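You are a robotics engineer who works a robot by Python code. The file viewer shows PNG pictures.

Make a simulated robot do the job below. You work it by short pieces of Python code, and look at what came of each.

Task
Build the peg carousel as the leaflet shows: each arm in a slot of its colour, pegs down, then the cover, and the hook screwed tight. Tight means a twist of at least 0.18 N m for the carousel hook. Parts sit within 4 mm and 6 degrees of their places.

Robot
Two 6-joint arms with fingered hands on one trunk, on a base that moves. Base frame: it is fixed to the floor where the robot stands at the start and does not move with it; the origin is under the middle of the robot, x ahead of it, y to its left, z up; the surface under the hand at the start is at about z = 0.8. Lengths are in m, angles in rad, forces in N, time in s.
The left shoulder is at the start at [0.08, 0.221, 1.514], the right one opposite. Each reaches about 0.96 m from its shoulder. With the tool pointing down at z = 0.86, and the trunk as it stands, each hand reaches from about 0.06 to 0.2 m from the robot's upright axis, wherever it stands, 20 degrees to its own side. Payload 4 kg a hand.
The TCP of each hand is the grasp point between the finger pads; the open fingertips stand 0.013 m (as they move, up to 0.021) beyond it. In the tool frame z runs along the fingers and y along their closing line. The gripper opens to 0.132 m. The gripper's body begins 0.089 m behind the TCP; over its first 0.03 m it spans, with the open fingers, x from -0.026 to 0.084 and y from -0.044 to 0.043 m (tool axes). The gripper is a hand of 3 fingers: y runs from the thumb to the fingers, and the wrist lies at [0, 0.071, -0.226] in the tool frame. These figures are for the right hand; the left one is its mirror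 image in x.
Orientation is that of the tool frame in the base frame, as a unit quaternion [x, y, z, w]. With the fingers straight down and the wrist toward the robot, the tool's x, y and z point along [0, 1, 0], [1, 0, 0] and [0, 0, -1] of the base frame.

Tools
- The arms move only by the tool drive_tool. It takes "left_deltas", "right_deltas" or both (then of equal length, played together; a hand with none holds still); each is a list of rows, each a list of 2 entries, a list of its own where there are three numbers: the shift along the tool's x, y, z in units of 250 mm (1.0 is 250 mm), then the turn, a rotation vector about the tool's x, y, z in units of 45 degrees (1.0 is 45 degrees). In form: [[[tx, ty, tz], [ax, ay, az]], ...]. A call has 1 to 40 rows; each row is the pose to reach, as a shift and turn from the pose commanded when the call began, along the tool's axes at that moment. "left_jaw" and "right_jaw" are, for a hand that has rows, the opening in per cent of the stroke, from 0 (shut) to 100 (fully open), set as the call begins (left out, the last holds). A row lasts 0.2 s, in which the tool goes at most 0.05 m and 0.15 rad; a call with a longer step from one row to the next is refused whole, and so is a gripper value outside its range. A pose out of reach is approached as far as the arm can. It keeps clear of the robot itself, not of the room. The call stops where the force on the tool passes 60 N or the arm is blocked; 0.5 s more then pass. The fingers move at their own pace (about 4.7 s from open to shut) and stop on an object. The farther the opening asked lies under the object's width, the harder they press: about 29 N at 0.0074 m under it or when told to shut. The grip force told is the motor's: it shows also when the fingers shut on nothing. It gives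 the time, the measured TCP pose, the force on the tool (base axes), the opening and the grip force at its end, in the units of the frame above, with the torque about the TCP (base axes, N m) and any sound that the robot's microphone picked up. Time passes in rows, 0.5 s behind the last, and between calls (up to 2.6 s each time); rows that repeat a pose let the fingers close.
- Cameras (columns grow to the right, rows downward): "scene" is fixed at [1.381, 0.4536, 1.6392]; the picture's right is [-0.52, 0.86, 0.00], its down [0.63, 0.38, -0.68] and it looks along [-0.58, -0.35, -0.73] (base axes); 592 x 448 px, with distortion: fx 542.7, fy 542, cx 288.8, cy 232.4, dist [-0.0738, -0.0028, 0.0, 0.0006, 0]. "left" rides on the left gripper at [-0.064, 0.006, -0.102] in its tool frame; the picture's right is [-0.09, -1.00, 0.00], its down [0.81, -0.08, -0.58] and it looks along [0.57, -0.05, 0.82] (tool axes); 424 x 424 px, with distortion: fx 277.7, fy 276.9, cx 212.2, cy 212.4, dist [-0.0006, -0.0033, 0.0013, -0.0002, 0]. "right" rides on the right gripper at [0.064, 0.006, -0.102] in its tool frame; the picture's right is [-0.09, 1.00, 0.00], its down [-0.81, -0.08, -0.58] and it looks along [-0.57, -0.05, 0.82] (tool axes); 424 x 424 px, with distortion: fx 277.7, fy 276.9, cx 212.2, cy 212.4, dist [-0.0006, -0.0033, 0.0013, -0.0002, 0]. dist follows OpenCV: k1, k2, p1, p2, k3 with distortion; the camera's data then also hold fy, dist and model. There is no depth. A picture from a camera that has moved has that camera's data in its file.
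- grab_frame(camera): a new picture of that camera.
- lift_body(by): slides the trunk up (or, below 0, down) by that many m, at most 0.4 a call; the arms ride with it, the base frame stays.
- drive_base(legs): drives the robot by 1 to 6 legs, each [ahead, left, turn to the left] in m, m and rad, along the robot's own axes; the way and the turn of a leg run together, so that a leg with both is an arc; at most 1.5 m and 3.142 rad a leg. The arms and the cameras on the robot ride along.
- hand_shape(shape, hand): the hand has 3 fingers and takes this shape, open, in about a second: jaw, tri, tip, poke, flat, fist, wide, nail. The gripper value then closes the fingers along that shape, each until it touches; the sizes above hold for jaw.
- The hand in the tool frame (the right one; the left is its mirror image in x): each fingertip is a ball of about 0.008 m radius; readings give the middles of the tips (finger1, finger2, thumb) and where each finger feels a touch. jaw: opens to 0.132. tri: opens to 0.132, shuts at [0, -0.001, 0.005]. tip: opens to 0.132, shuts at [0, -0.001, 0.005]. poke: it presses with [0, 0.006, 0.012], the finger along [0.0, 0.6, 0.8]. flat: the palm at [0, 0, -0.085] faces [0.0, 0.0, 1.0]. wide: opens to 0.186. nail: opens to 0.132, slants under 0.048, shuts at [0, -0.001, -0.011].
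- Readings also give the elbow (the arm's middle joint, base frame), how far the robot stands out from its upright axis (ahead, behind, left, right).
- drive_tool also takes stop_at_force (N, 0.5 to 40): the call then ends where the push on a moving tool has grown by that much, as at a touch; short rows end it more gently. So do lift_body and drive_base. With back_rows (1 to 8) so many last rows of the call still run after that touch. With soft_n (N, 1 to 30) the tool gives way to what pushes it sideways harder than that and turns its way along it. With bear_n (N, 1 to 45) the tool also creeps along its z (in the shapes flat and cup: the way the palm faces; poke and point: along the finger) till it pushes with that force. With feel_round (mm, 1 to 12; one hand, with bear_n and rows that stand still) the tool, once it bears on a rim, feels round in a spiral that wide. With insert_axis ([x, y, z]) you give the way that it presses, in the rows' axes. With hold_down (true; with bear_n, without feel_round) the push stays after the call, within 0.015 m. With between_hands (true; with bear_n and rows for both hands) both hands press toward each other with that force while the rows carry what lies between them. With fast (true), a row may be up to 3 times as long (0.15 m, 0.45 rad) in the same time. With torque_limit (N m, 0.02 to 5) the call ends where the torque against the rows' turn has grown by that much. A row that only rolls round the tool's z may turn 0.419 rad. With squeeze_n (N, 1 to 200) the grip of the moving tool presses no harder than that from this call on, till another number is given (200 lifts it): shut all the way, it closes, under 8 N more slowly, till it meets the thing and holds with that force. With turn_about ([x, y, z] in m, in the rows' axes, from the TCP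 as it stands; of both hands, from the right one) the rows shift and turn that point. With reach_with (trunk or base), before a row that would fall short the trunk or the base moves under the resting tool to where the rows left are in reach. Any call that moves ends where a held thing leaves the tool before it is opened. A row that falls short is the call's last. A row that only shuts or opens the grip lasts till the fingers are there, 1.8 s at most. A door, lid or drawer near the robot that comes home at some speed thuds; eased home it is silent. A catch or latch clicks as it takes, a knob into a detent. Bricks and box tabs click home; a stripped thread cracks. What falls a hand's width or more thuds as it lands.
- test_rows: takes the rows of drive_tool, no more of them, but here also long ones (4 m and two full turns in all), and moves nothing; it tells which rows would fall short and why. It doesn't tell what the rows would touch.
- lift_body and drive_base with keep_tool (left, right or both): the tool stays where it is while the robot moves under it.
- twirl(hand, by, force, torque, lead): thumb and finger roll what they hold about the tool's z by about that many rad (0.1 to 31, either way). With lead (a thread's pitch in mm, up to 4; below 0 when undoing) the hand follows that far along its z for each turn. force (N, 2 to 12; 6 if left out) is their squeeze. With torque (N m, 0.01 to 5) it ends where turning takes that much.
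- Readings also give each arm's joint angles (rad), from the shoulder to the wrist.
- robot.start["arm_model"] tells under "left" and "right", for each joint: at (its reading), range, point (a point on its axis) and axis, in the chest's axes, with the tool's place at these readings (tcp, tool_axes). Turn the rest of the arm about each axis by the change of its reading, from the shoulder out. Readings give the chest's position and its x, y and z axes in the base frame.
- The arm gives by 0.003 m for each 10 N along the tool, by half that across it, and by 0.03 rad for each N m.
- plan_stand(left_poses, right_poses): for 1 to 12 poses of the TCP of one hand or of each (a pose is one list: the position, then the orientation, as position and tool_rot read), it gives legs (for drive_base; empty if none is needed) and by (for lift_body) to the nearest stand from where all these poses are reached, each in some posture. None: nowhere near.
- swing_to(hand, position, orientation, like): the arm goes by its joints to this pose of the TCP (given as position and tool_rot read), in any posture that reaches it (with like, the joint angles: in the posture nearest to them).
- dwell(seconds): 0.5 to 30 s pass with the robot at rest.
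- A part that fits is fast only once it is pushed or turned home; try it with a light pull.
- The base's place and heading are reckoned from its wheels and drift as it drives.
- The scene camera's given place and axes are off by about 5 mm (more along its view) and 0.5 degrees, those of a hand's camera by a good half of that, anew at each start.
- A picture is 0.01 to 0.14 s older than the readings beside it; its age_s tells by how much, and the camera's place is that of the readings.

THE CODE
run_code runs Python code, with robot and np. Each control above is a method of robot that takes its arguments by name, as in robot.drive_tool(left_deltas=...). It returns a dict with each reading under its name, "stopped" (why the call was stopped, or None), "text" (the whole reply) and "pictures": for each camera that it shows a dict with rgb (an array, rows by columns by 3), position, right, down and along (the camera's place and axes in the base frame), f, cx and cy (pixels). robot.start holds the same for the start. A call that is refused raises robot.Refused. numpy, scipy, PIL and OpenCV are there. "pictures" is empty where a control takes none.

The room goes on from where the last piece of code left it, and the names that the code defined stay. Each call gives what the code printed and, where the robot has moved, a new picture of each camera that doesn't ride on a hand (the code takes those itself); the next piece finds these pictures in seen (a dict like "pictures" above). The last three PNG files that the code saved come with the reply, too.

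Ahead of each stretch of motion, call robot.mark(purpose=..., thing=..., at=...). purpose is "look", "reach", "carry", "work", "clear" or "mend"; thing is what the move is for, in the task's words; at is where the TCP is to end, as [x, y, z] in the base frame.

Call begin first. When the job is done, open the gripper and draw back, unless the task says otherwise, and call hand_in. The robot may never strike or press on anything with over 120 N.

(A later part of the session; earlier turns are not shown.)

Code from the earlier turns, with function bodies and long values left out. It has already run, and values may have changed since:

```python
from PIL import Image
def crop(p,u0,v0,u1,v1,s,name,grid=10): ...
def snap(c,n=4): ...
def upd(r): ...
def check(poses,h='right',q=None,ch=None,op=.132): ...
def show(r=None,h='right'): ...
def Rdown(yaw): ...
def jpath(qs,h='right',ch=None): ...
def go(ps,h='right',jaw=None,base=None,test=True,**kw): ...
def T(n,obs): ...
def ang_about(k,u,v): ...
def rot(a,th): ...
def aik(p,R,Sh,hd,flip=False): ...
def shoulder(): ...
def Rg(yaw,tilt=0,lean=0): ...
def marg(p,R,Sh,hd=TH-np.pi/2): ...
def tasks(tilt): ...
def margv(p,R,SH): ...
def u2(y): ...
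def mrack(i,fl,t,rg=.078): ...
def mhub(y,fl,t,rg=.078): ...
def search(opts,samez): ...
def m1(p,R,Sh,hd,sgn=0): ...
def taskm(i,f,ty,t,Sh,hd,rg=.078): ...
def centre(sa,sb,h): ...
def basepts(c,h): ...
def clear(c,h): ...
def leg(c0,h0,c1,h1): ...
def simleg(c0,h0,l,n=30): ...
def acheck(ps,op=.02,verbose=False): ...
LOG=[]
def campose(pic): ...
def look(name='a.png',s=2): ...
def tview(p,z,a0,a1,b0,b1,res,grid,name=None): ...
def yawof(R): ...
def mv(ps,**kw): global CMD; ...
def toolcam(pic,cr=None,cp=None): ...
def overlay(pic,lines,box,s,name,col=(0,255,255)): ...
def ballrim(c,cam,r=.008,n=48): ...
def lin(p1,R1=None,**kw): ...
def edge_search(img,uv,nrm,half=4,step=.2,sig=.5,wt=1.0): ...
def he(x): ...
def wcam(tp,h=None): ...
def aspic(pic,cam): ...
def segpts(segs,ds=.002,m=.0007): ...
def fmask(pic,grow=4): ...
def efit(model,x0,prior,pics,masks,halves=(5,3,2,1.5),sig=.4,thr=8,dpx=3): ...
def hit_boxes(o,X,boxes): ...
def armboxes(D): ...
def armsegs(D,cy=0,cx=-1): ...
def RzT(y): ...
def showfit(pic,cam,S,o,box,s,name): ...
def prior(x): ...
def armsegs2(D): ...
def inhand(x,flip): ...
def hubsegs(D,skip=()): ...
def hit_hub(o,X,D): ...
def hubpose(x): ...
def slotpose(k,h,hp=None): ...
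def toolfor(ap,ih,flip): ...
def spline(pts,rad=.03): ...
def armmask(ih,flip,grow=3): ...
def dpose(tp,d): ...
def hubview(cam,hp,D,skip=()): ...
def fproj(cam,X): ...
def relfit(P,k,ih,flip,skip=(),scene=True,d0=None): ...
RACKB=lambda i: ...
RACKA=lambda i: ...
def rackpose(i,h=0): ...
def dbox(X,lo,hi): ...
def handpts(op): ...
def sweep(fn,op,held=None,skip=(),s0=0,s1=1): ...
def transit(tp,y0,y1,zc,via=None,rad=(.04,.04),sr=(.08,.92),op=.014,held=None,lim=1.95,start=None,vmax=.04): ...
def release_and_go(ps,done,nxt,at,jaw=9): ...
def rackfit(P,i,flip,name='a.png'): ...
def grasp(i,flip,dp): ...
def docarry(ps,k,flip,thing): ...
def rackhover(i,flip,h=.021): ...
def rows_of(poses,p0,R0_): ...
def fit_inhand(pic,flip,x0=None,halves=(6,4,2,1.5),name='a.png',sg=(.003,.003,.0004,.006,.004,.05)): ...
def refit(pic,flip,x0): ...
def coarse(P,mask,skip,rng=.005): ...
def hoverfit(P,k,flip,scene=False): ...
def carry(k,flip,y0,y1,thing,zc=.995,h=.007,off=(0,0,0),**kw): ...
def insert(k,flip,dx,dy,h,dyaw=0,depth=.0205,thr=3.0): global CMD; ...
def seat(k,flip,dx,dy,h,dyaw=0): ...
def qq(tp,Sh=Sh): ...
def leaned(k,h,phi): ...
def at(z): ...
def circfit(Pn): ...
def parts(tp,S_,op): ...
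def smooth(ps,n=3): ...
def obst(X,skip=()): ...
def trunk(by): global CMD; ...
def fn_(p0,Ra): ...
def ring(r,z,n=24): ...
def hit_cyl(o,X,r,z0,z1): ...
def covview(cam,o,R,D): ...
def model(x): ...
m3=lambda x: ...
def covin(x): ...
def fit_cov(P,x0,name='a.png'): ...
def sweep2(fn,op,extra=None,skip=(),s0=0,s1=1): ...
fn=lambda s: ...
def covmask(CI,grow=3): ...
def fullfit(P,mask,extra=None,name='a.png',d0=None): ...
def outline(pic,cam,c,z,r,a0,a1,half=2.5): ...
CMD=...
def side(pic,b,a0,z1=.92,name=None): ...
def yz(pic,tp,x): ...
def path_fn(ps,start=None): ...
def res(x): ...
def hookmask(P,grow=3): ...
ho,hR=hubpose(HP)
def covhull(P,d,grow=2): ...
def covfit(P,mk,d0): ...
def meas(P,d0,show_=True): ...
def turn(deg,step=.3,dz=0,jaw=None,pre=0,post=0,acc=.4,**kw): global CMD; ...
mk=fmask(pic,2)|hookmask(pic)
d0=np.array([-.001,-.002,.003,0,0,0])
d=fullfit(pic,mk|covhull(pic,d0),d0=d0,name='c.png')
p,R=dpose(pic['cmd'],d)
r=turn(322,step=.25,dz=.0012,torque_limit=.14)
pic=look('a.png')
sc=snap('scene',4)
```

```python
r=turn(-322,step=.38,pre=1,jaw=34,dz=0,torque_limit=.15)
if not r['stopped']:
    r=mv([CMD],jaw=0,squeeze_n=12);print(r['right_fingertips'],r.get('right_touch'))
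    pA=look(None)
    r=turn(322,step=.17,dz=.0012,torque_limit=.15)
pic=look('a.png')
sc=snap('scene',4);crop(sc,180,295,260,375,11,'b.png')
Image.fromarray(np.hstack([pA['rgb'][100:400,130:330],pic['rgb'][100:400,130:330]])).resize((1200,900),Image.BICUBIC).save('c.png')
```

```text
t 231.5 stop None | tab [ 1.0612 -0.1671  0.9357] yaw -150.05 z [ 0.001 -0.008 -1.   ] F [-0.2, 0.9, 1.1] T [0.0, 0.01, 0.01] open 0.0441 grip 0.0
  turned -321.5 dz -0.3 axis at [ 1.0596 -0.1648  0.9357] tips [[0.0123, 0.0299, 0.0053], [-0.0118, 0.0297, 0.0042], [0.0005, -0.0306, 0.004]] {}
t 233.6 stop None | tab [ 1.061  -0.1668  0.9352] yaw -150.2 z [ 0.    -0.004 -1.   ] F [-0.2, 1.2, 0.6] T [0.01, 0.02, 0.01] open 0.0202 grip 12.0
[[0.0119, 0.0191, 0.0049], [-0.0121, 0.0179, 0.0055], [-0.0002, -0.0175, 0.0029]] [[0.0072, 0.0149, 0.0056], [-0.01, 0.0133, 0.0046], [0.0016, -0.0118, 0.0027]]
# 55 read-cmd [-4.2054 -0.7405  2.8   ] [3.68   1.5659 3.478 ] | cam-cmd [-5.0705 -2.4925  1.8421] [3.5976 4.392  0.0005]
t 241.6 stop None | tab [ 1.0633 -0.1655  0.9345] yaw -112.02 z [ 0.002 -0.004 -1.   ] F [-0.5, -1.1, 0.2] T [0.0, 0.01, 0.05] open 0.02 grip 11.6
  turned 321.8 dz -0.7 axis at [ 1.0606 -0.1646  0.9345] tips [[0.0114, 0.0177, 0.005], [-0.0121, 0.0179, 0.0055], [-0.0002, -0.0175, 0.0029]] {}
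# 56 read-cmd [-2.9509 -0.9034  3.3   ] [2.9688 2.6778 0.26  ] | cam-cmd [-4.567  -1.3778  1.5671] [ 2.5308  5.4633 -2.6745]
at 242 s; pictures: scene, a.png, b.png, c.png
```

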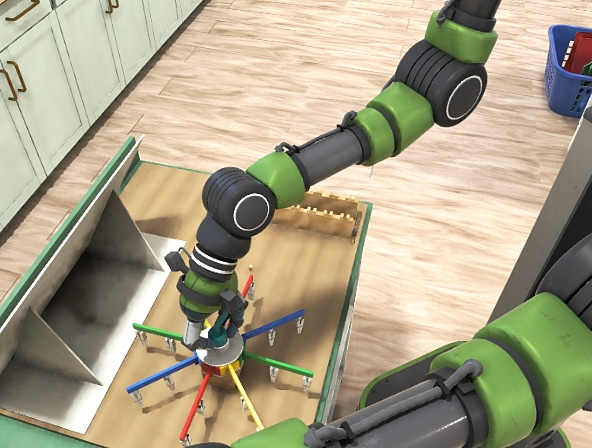

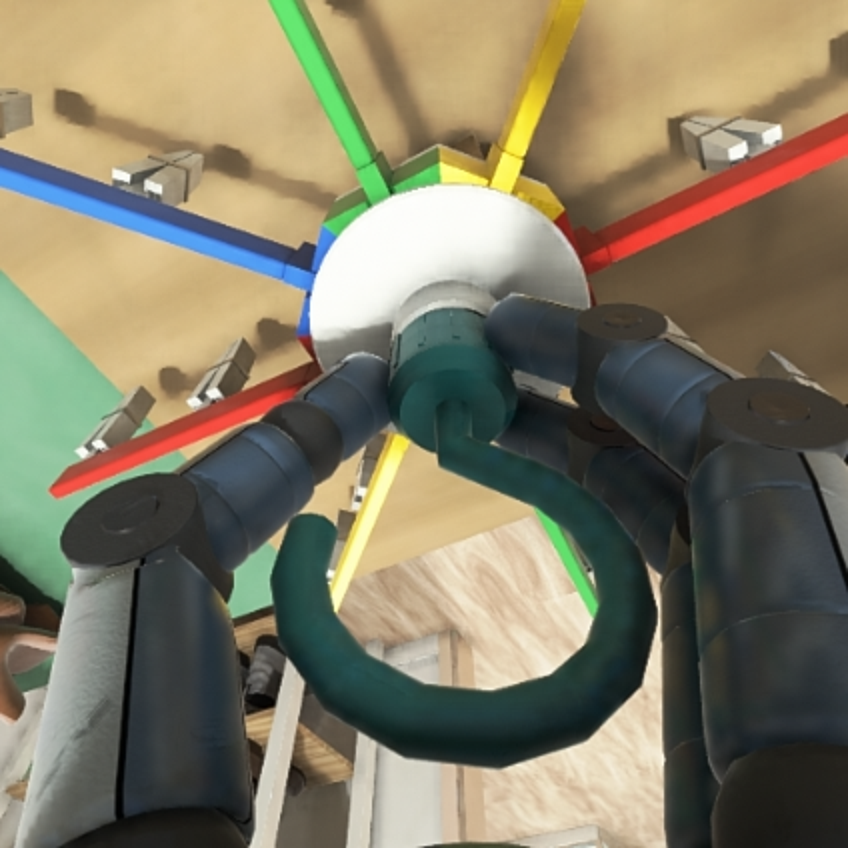

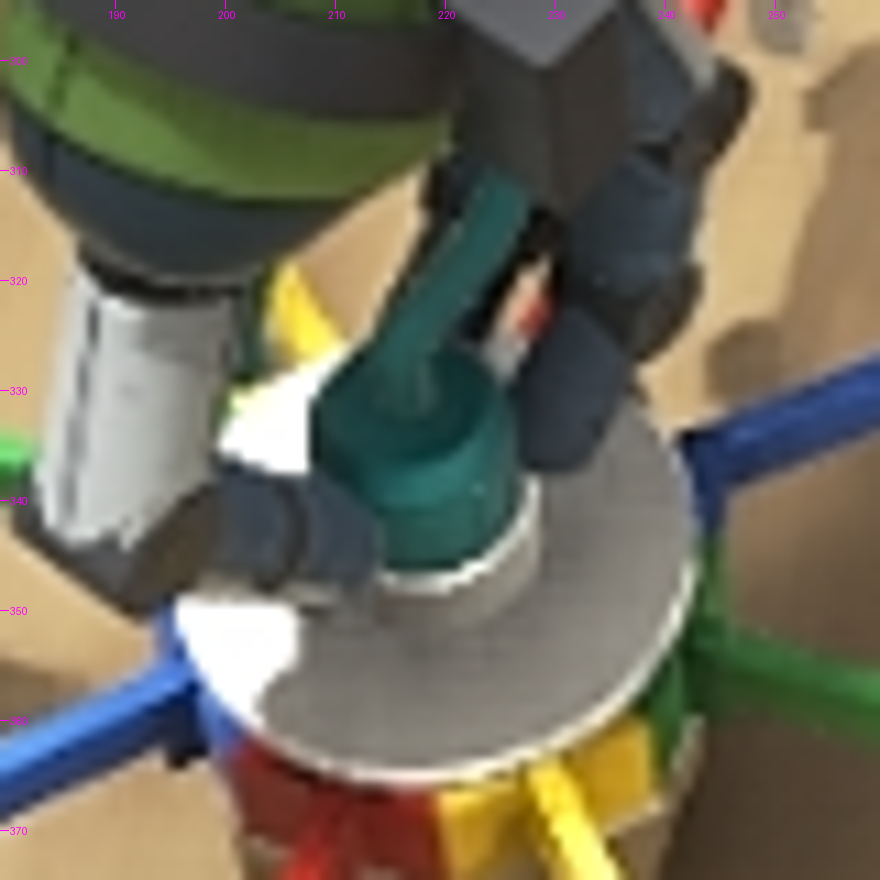

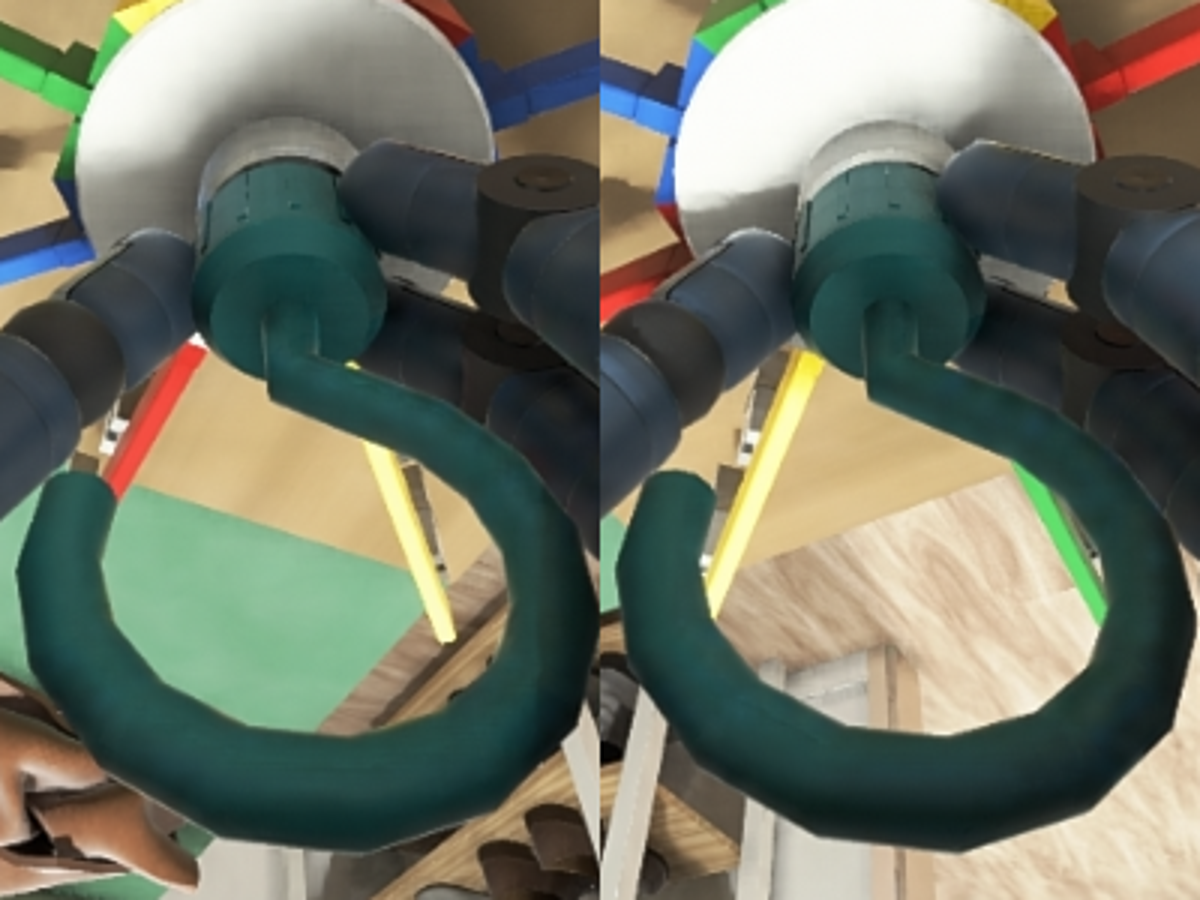

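```python
for i in (52,54,56):
    P=LOG[i];mk=fmask(P,2)|hookmask(P);d0=np.array([-.0015,-.002,.002,0,0,0])
    d=fullfit(P,mk|covhull(P,d0),d0=d0,name='c.png')
    p,R=dpose(P['cmd'],d);print(i,'bolt top in tool',R.T@(ho+hR[:,2]*.0283-p)*1e3,'read yaw',yawof(P['read'][1]),'cmd',yawof(P['cmd'][1]),'fit',yawof(R))
Image.fromarray(np.vstack([LOG[i]['rgb'][40:190,100:350] for i in (54,56)])).resize((1000,1200),Image.BICUBIC).save('a.png')
```

```text
fit pts [359] med px 0.142
dpose [-1.6672 -2.3441  2.2928  6.9856 -4.3936 -3.5597] [0.1613 0.1369 0.2097 3.929  2.611  1.6915] 
arms pitch [ -25.4425  -24.3467 -207.4188  -25.      -47.5045  -28.5013  -29.1056  -93.4487] 
arms yaw [ -4.0763  -4.5509 -28.4757   0.      -2.9977  12.4302   4.69    14.7134]
52 bolt top in tool [-0.074   2.7254 10.3345] read yaw -112.09952547450195 cmd -111.99999999999999 fit -111.79516478166742
fit pts [301] med px 0.162
dpose [ -1.6235  -2.0349   1.0947   3.1894   0.1741 -22.12  ] [0.1628 0.1245 0.2107 4.211  2.3631 1.7729] 
arms pitch [ -25.3416  -42.5647  -48.5656  -25.      -52.6479  -28.7598  -30.8367 -100.3221] 
arms yaw [-2.0513 -0.6659 25.1286 -0.     -3.0399 13.5292  4.6784 18.6426]
54 bolt top in tool [0.1343 2.6087 8.4465] read yaw -111.52935396223202 cmd -111.99999999999999 fit -110.73263591016192
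fit pts [296] med px 0.127
dpose [ -1.9761  -2.3476   0.4184   6.4712  -8.8574 -21.2115] [0.141  0.1227 0.2203 3.6801 2.4901 1.7057] 
arms pitch [ -25.6697  -29.9659 -162.7237  -25.      -25.6803  -29.1122  -28.9151 -103.0651] 
arms yaw [ -2.962   -1.9886 -21.7595   0.       2.8027  13.4311   3.1304  18.3628]
56 bolt top in tool [-0.2213  2.406   6.565 ] read yaw -112.01512743532783 cmd -111.99999999999999 fit -110.7830032213036
at 242 s; pictures: c.png, a.png
```

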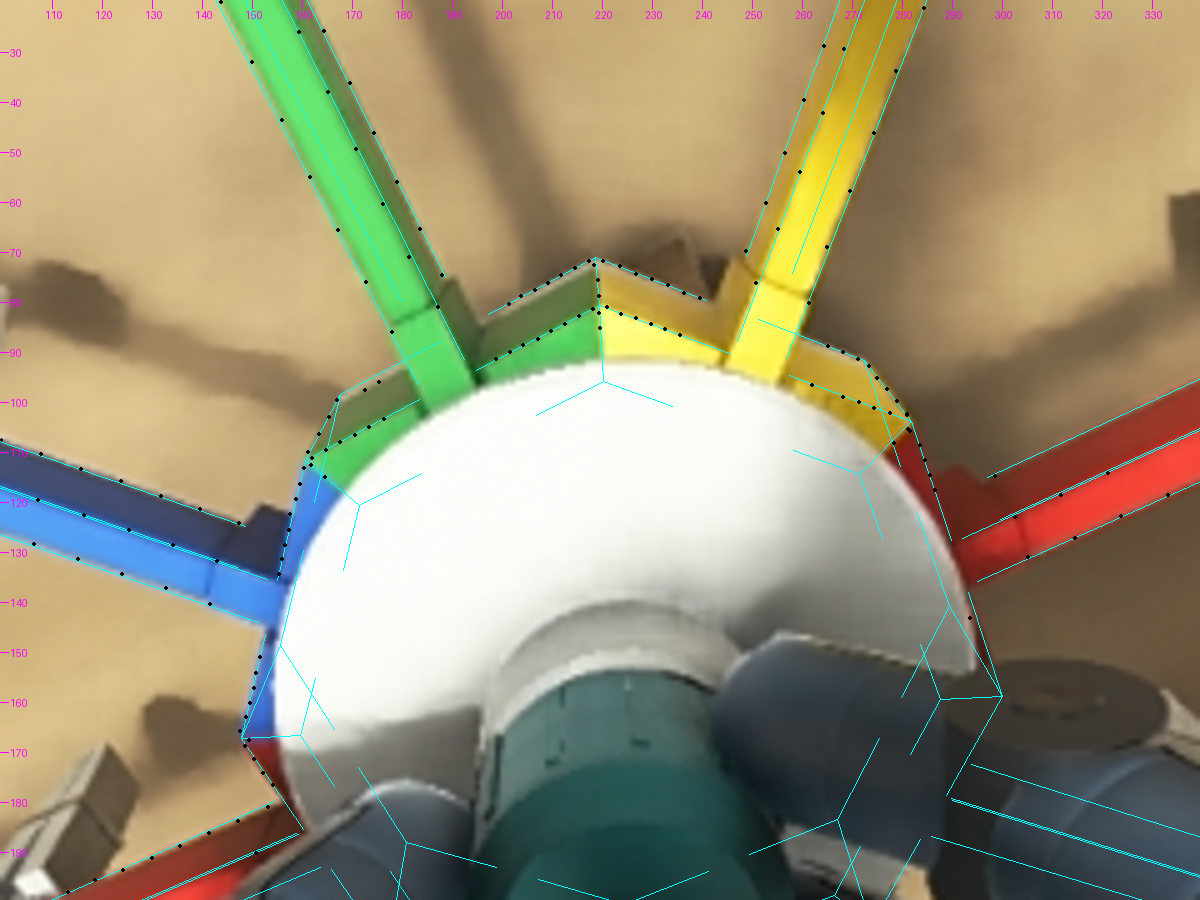

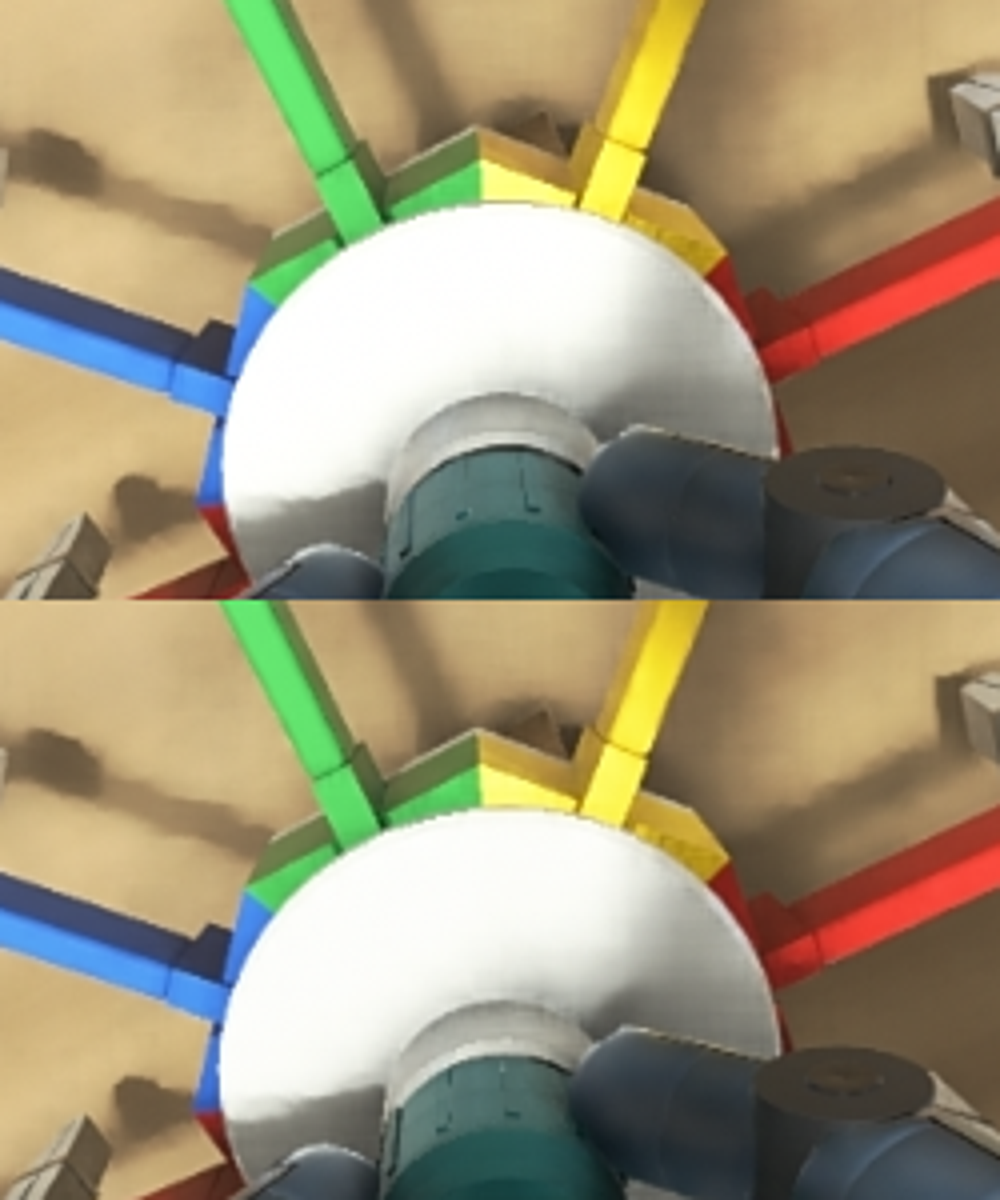

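```python
r=turn(-262,step=.38,pre=1,jaw=34,dz=-.0003,torque_limit=.15)
if not r['stopped']:
    r=mv([CMD],jaw=0,squeeze_n=13);print(r['right_fingertips'],r.get('right_touch'))
    pA=look(None)
    r=turn(200,step=.1,dz=.0011,torque_limit=.14)
pic=look('a.png')
sc=snap('scene',4);crop(sc,120,265,330,448,5,'b.png')
Image.fromarray(np.hstack([pA['rgb'][100:400,130:330],pic['rgb'][100:400,130:330]])).resize((1200,900),Image.BICUBIC).save('c.png')
```

```text
t 246.7 stop None | tab [ 1.0588 -0.1667  0.9339] yaw 150.12 z [-0.005 -0.002 -1.   ] F [-0.6, 0.5, -0.6] T [0.02, 0.0, -0.01] open 0.0448 grip 0.0
  turned -262.1 dz -0.6 axis at [ 1.06   -0.1641  0.9339] tips [[0.0122, 0.0311, 0.006], [-0.0124, 0.0305, 0.0062], [0.0001, -0.0319, 0.0038]] {}
t 248.6 stop None | tab [ 1.0586 -0.1668  0.9334] yaw 150.12 z [-0.004 -0.    -1.   ] F [0.8, -0.6, -0.1] T [0.01, 0.0, -0.02] open 0.0193 grip 9.9
[[0.0114, 0.0194, 0.0048], [-0.0121, 0.0196, 0.0052], [0.0005, -0.0173, 0.0044]] [[0.0082, 0.014, 0.0044], [-0.0078, 0.0138, 0.0051], [0.0003, -0.0098, 0.004]]
# 57 read-cmd [-3.8094 -0.5753  1.9   ] [ 2.4688  3.7278 -2.0753] | cam-cmd [-4.8601 -1.7036  3.3724] [ 2.5044  6.9547 -3.3331]
t 256.5 stop None | tab [ 1.0613 -0.1626  0.9342] yaw -50.07 z [ 0.002 -0.001 -1.   ] F [1.0, -0.2, -0.2] T [-0.03, 0.0, 0.04] open 0.0188 grip 13.6
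  turned 200.2 dz 0.8 axis at [ 1.0593 -0.1646  0.9342] tips [[0.0116, 0.018, 0.0052], [-0.0115, 0.0173, 0.0047], [0.0005, -0.0173, 0.0044]] {}
# 58 read-cmd [-4.2802 -0.8574  3.8   ] [0.5833 1.9139 1.2124] | cam-cmd [-4.6814 -2.0043  2.3182] [-0.7415  5.9247 -3.797 ]
at 256 s; pictures: scene, a.png, b.png, c.png
```

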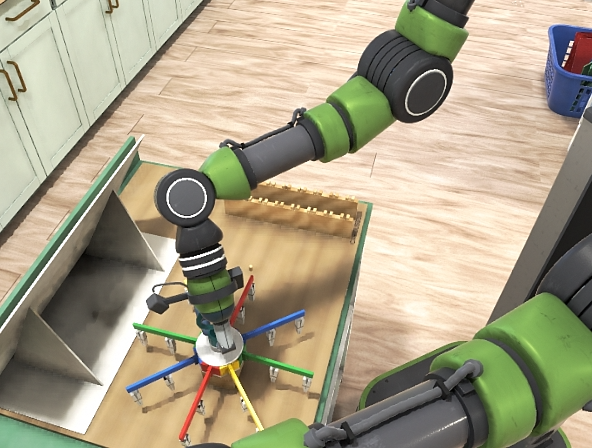

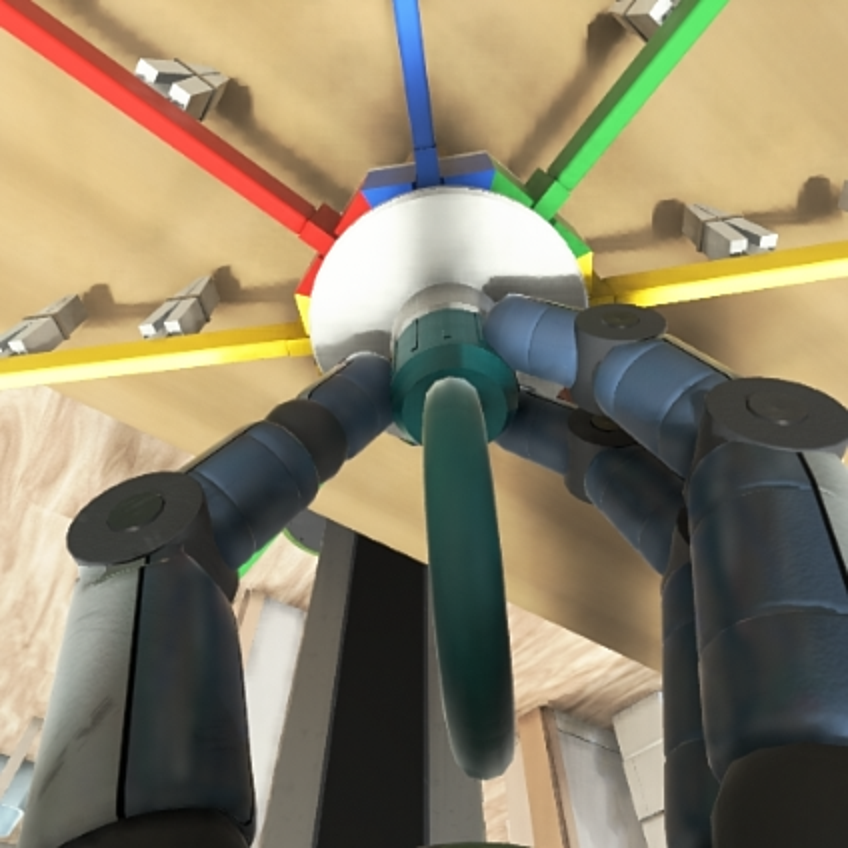

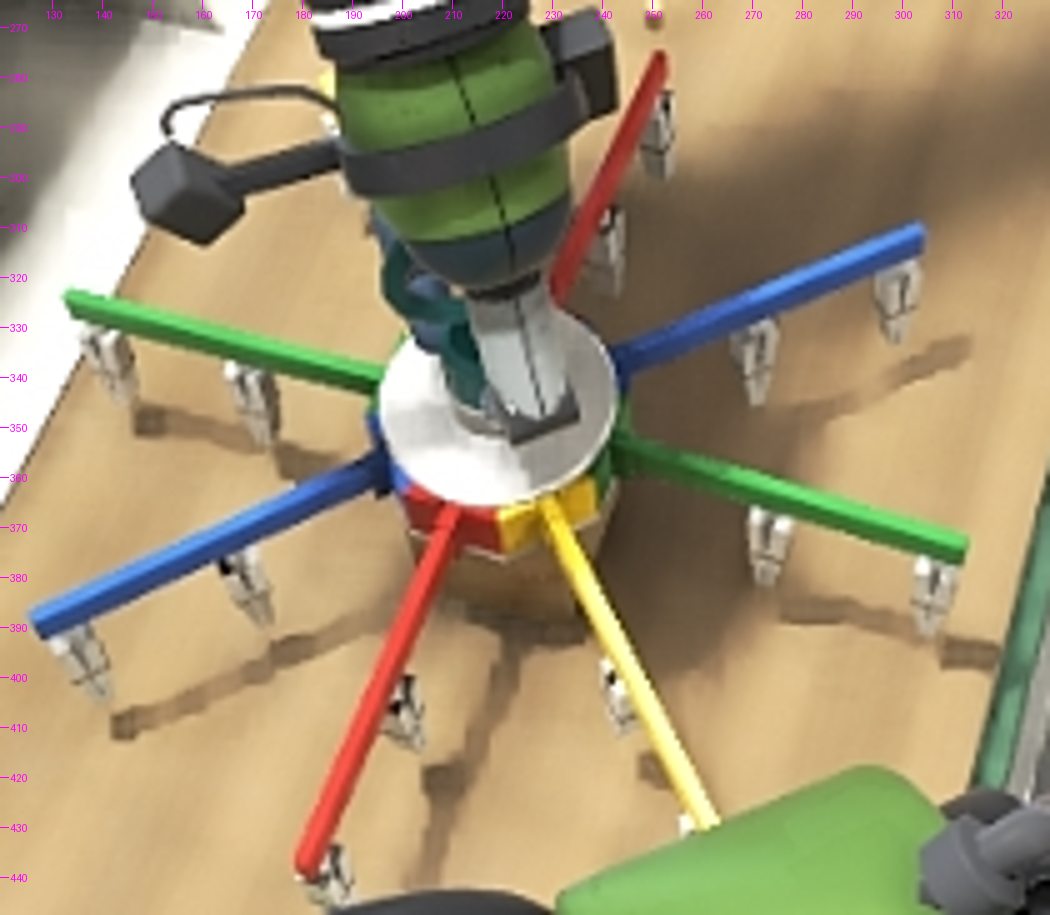

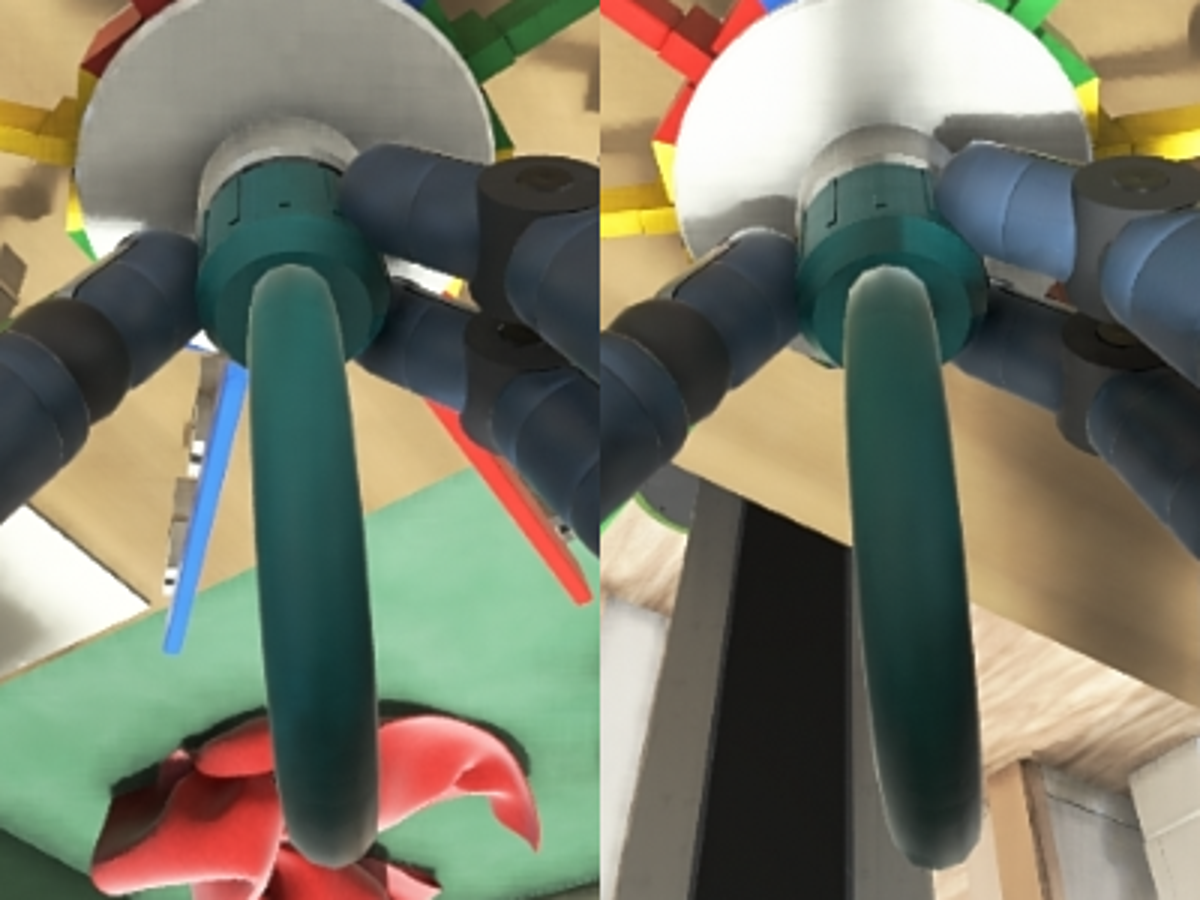

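```python
pA=pic
r=turn(66,step=.07,dz=.0003,torque_limit=.14)
pic=look('a.png')
sc=snap('scene',4);crop(sc,120,265,330,448,5,'b.png')
Image.fromarray(np.hstack([pA['rgb'][100:400,130:330],pic['rgb'][100:400,130:330]])).resize((1200,900),Image.BICUBIC).save('c.png')
```

```text
t 260.6 stop None | tab [ 1.0616 -0.1661  0.9342] yaw -115.59 z [-0.001 -0.003 -1.   ] F [0.5, -2.1, 1.7] T [0.01, -0.01, 0.03] open 0.0193 grip 12.9
  turned 65.5 dz 0.0 axis at [ 1.059  -0.1651  0.9342] tips [[0.0116, 0.018, 0.0052], [-0.0115, 0.0173, 0.0047], [0.0005, -0.0173, 0.0044]] {}
# 59 read-cmd [-4.6304 -1.36    4.1   ] [ 0.2441  2.8186 -7.0925] | cam-cmd [-4.8707 -2.0818  2.4281] [ 0.0658  9.0029 -8.0023]
at 261 s; pictures: scene, a.png, b.png, c.png
```

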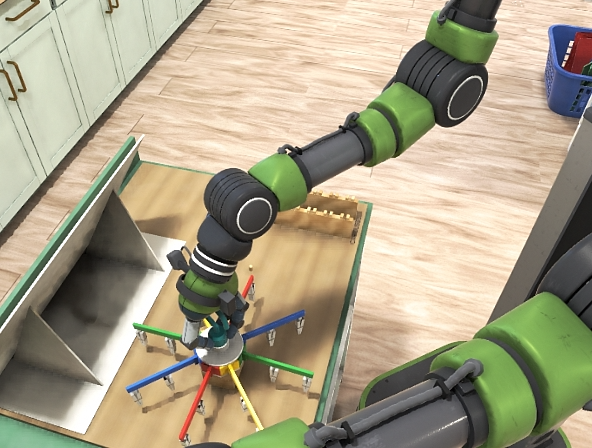

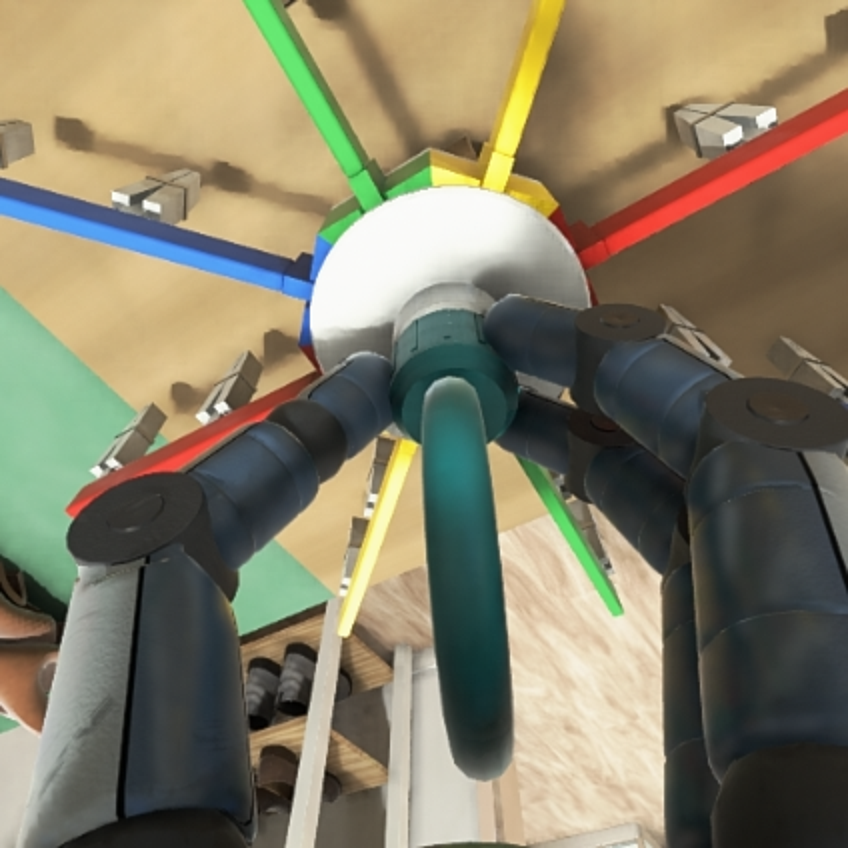

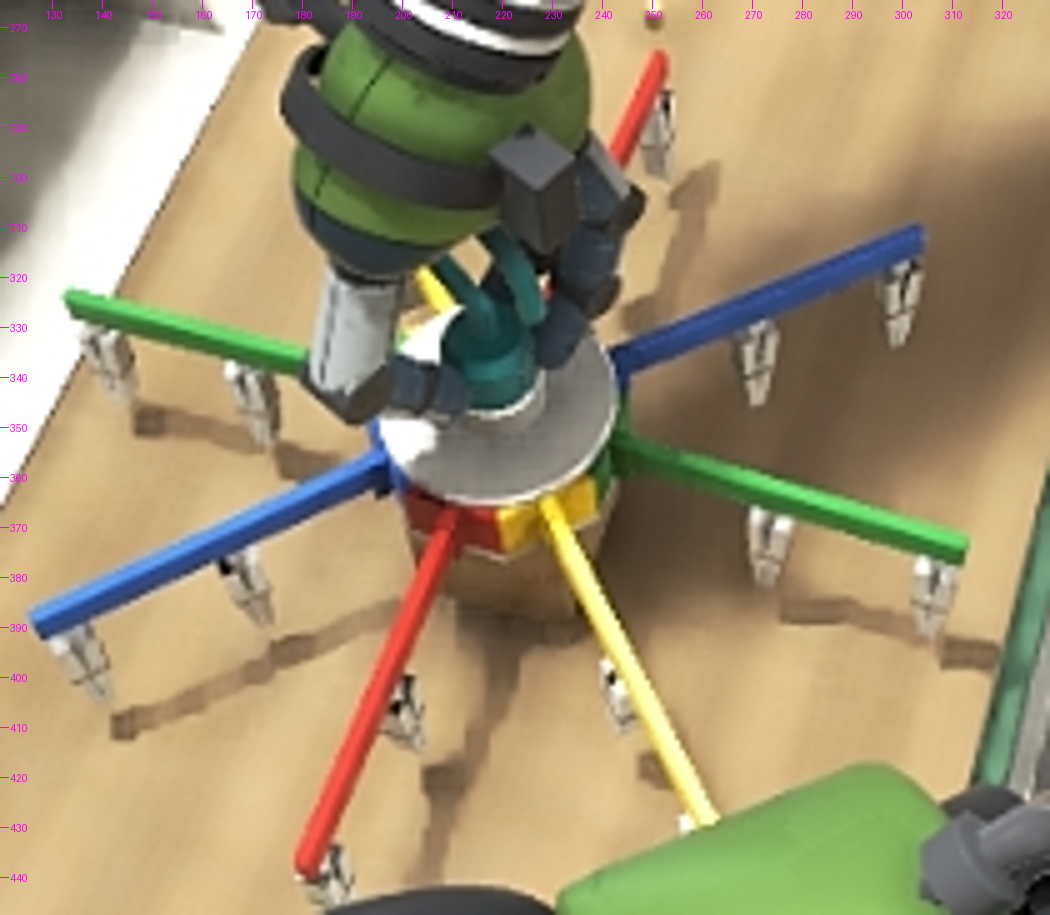

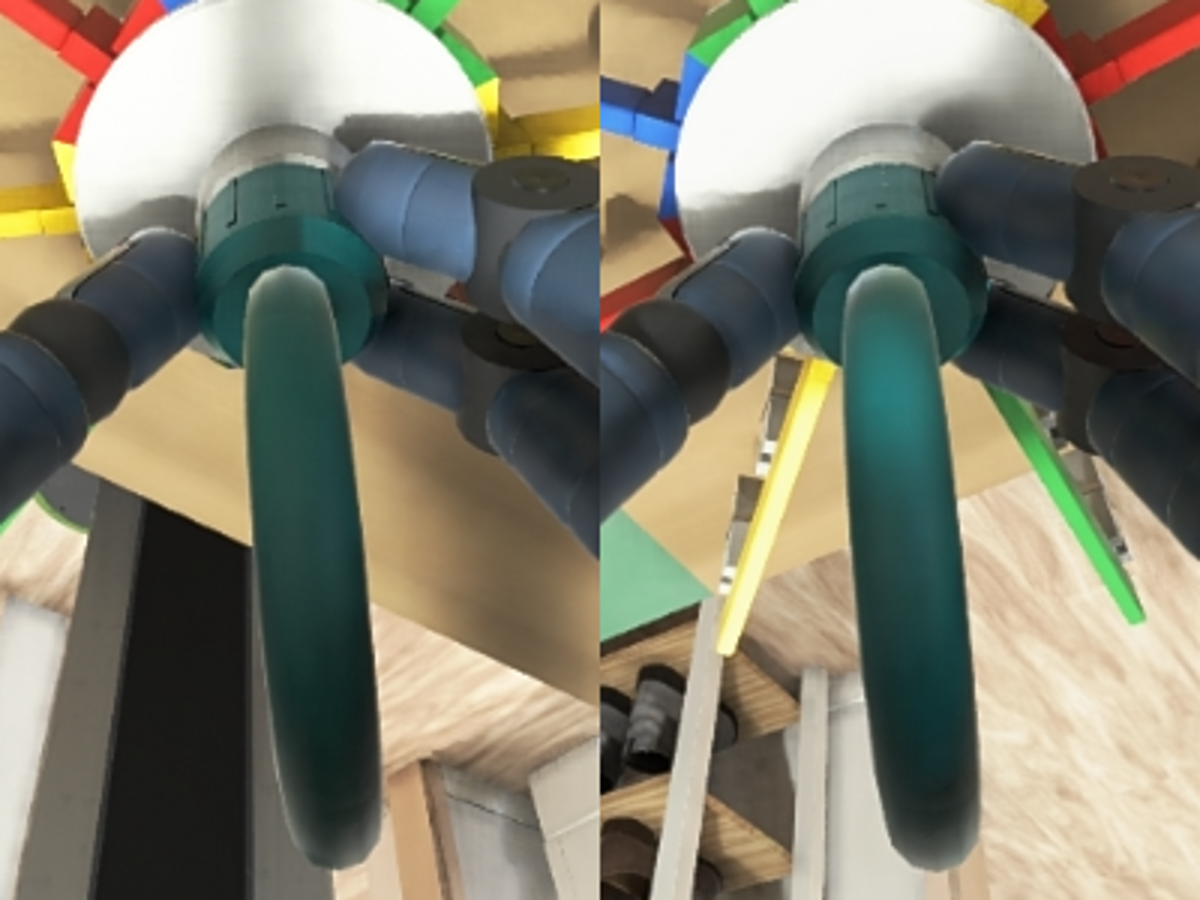

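```python
ims=[]
for i in (50,52,54,56,59):
    g=LOG[i]['rgb'].astype(float)[:,223:229].mean(1);dg=np.linalg.norm(np.diff(g,axis=0),axis=1)
    def ed(a,b):
        k=a+np.argmax(dg[a:b]);w=dg[k-2:k+3];w=w-w.min();return round(float((w*np.arange(k-2,k+3)).sum()/w.sum()+.5),2)
    print(i,'cover',ed(86,97),'boss base',ed(132,145),'nut bottom',ed(146,158),'nut top',ed(165,176), LOG[i]['st']['right_torque'])
    ims.append(LOG[i]['rgb'][128:180,196:256])
ims.append(LOG[57]['rgb'][128:180,196:256])
Image.fromarray(np.vstack([np.hstack(ims[:3]),np.hstack(ims[3:])])).resize((180*7,104*7),Image.BICUBIC).save('a.png')
P=LOG[59];mk=fmask(P,2)|hookmask(P);d0=np.array([-.0015,-.002,.001,0,0,-.02])
d=fullfit(P,mk|covhull(P,d0),d0=d0,name='c.png')
p,R=dpose(P['cmd'],d);print('bolt top in tool',R.T@(ho+hR[:,2]*.0283-p)*1e3,'read yaw',yawof(P['read'][1]),'fit',yawof(R))
crop(sc,195,315,245,365,16,'b.png')
```

```text
50 cover 88.19 boss base 135.22 nut bottom 147.53 nut top 168.85 [-0.01, 0.04, -0.03]
52 cover 89.31 boss base 136.64 nut bottom 149.66 nut top 169.15 [-0.02, 0.03, 0.05]
54 cover 90.03 boss base 137.71 nut bottom 151.08 nut top 169.32 [0.01, 0.01, 0.0]
56 cover 91.68 boss base 139.62 nut bottom 153.23 nut top 167.92 [0.0, 0.01, 0.05]
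59 cover 92.38 boss base 140.77 nut bottom 154.12 nut top 168.05 [0.01, -0.01, 0.03]
fit pts [342] med px 0.14
dpose [ -1.8195  -2.6004   1.0713   1.3464  -1.524  -36.2662] [0.1176 0.1077 0.2198 2.9178 2.2071 1.5597] 
arms pitch [-23.8389 -39.2007 -42.7999 -25.     -50.3543 -30.6836 -32.6785 -94.2661] 
arms yaw [ 5.7438 -0.0349  1.312   0.     -5.2646 11.6598  4.1507 15.6978]
bolt top in tool [-0.5032  2.6424  6.1285] read yaw -115.59364838402064 fit -113.92203915232611
at 261 s; pictures: a.png, c.png, b.png
```

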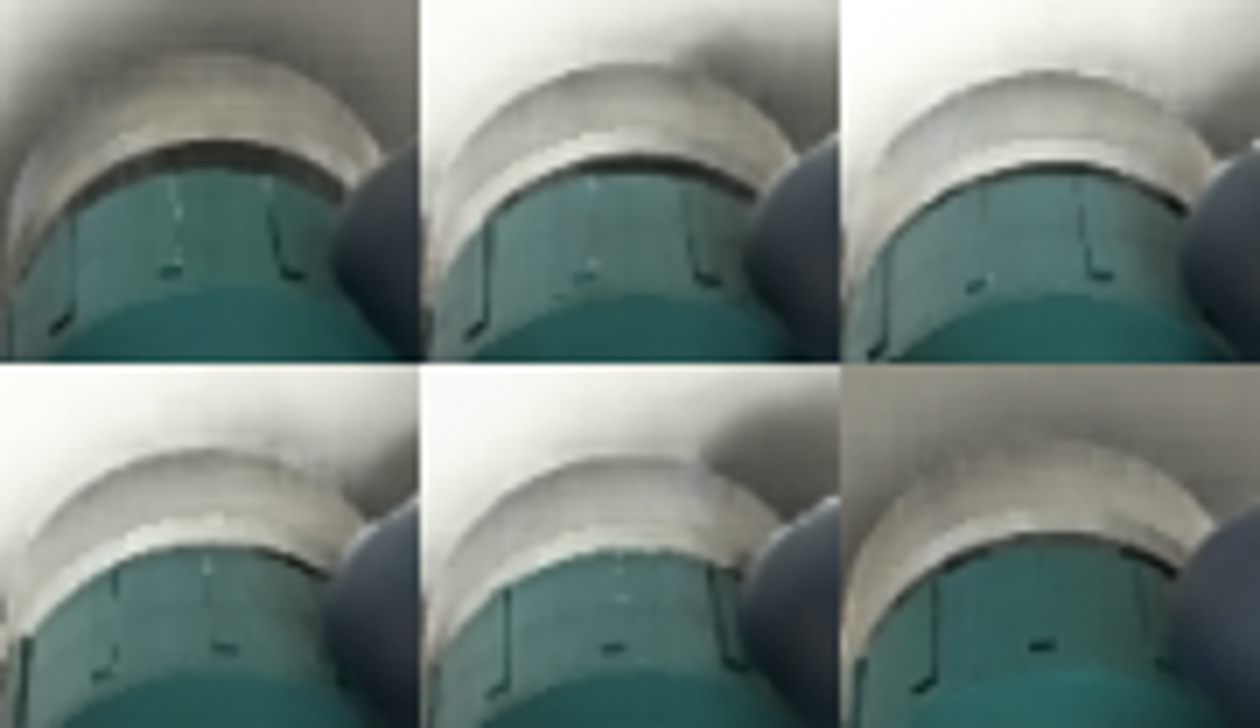

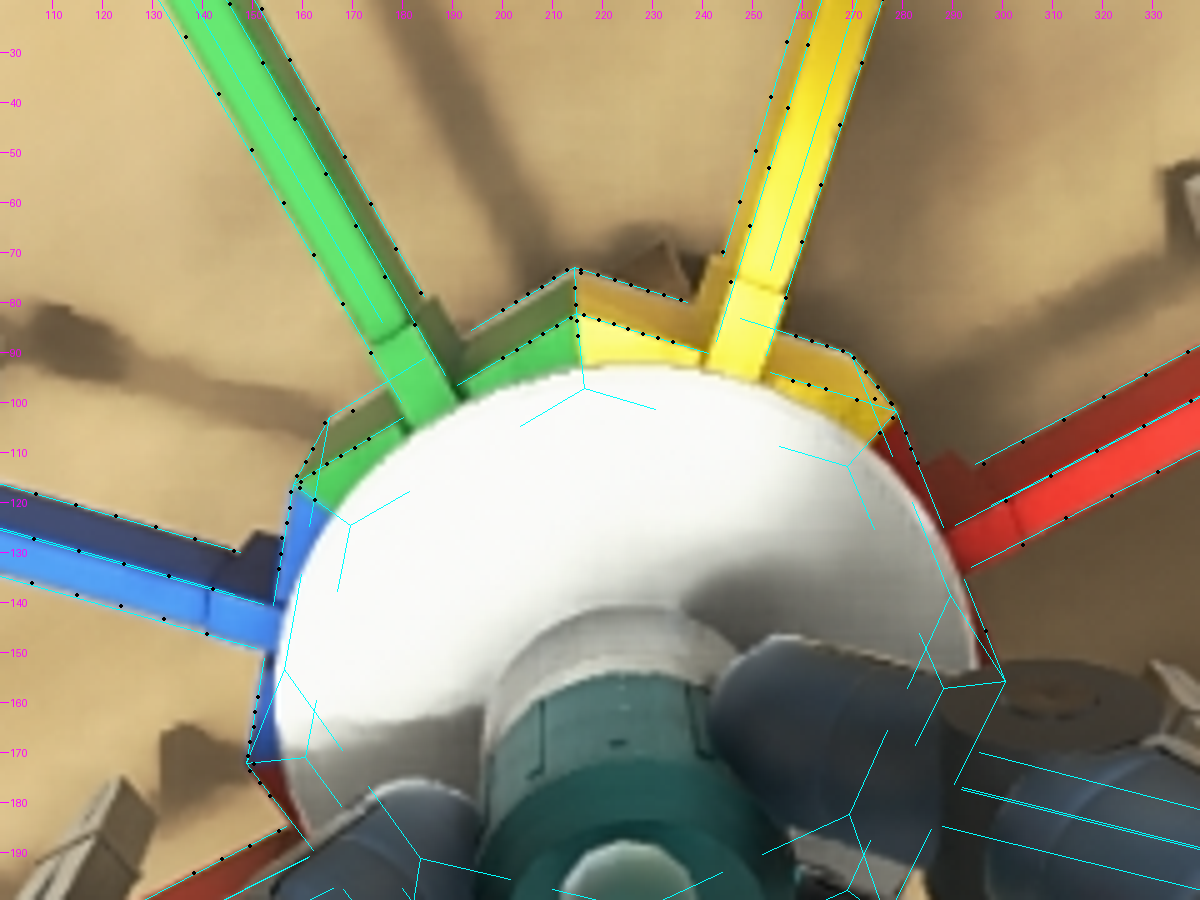

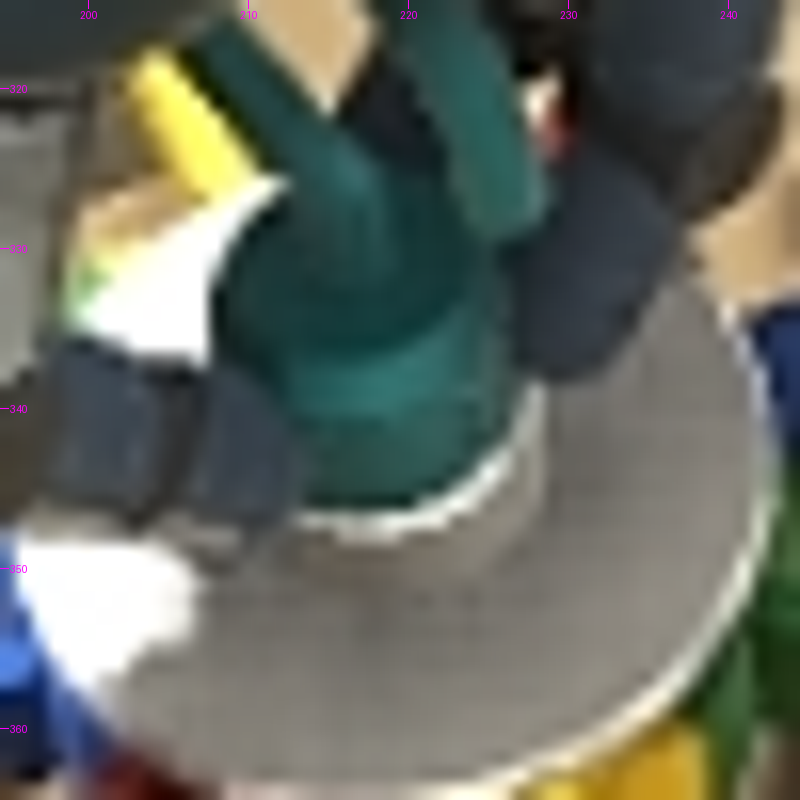

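```python
r=turn(-326,step=.38,pre=1,jaw=34,dz=-.0005,torque_limit=.15)
if not r['stopped']:
    r=mv([CMD],jaw=0,squeeze_n=13);print(r['right_fingertips'],r.get('right_touch'))
    pA=look(None)
    r=turn(255,step=.12,dz=.0009,torque_limit=.14)
    if r['stopped']: print(r['stopped'])
pic=look('a.png')
sc=snap('scene',4);crop(sc,120,265,330,448,5,'b.png')
Image.fromarray(np.hstack([pA['rgb'][100:400,130:330],pic['rgb'][100:400,130:330]])).resize((1200,900),Image.BICUBIC).save('c.png')
```

```text
t 265.6 stop None | tab [ 1.0611 -0.1667  0.934 ] yaw -149.84 z [ 0.    -0.004 -1.   ] F [0.4, -0.4, -0.2] T [0.0, -0.01, 0.0] open 0.0445 grip 0.0
  turned -325.8 dz -0.2 axis at [ 1.0595 -0.1644  0.934 ] tips [[0.0118, 0.0315, 0.0054], [-0.0123, 0.0298, 0.0049], [0.0001, -0.0317, 0.0036]] {}
t 267.5 stop None | tab [ 1.061  -0.1666  0.9335] yaw -149.94 z [ 0.    -0.002 -1.   ] F [0.6, -0.1, 0.4] T [0.01, 0.03, -0.02] open 0.0192 grip 13.2
[[0.0116, 0.0178, 0.0043], [-0.0113, 0.017, 0.0043], [-0.0006, -0.0167, 0.0042]] [[0.0081, 0.0144, 0.0048], [-0.0082, 0.0127, 0.0044], [0.0004, -0.0107, 0.0038]]
# 60 read-cmd [-4.15   -0.5484  2.9   ] [ 1.8403  0.783  -0.9851] | cam-cmd [-5.1567 -0.4294  3.0897] [-1.3054  1.6055 -2.1826]
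t 276.0 stop stopped in row 39 (right hand): the torque grew by the amount asked; the commanded pose is now the measured one | tab [ 1.0597 -0.1623  0.9314] yaw -42.12 z [-0.006 -0.006 -1.   ] F [-1.8, -0.7, 0.1] T [0.0, -0.03, 0.12] open 0.0185 grip 12.8
  turned 252.2 dz -2.1 axis at [ 1.058  -0.1646  0.9314] tips [[0.0116, 0.0178, 0.0043], [-0.0113, 0.017, 0.0043], [-0.0006, -0.0167, 0.0042]] {'stopped in row 39 (right hand)': 'the torque grew by the amount asked; the commanded pose is now the measured one'}
stopped in row 39 (right hand): the torque grew by the amount asked; the commanded pose is now the measured one
# 61 read-cmd [-5.5881 -0.8623  2.9   ] [-8.2478 -0.144  -0.985 ] | cam-cmd [-6.2318 -2.3293  3.952 ] [-9.7469  3.0587 -3.1564]
at 276 s; pictures: scene, a.png, b.png, c.png
```

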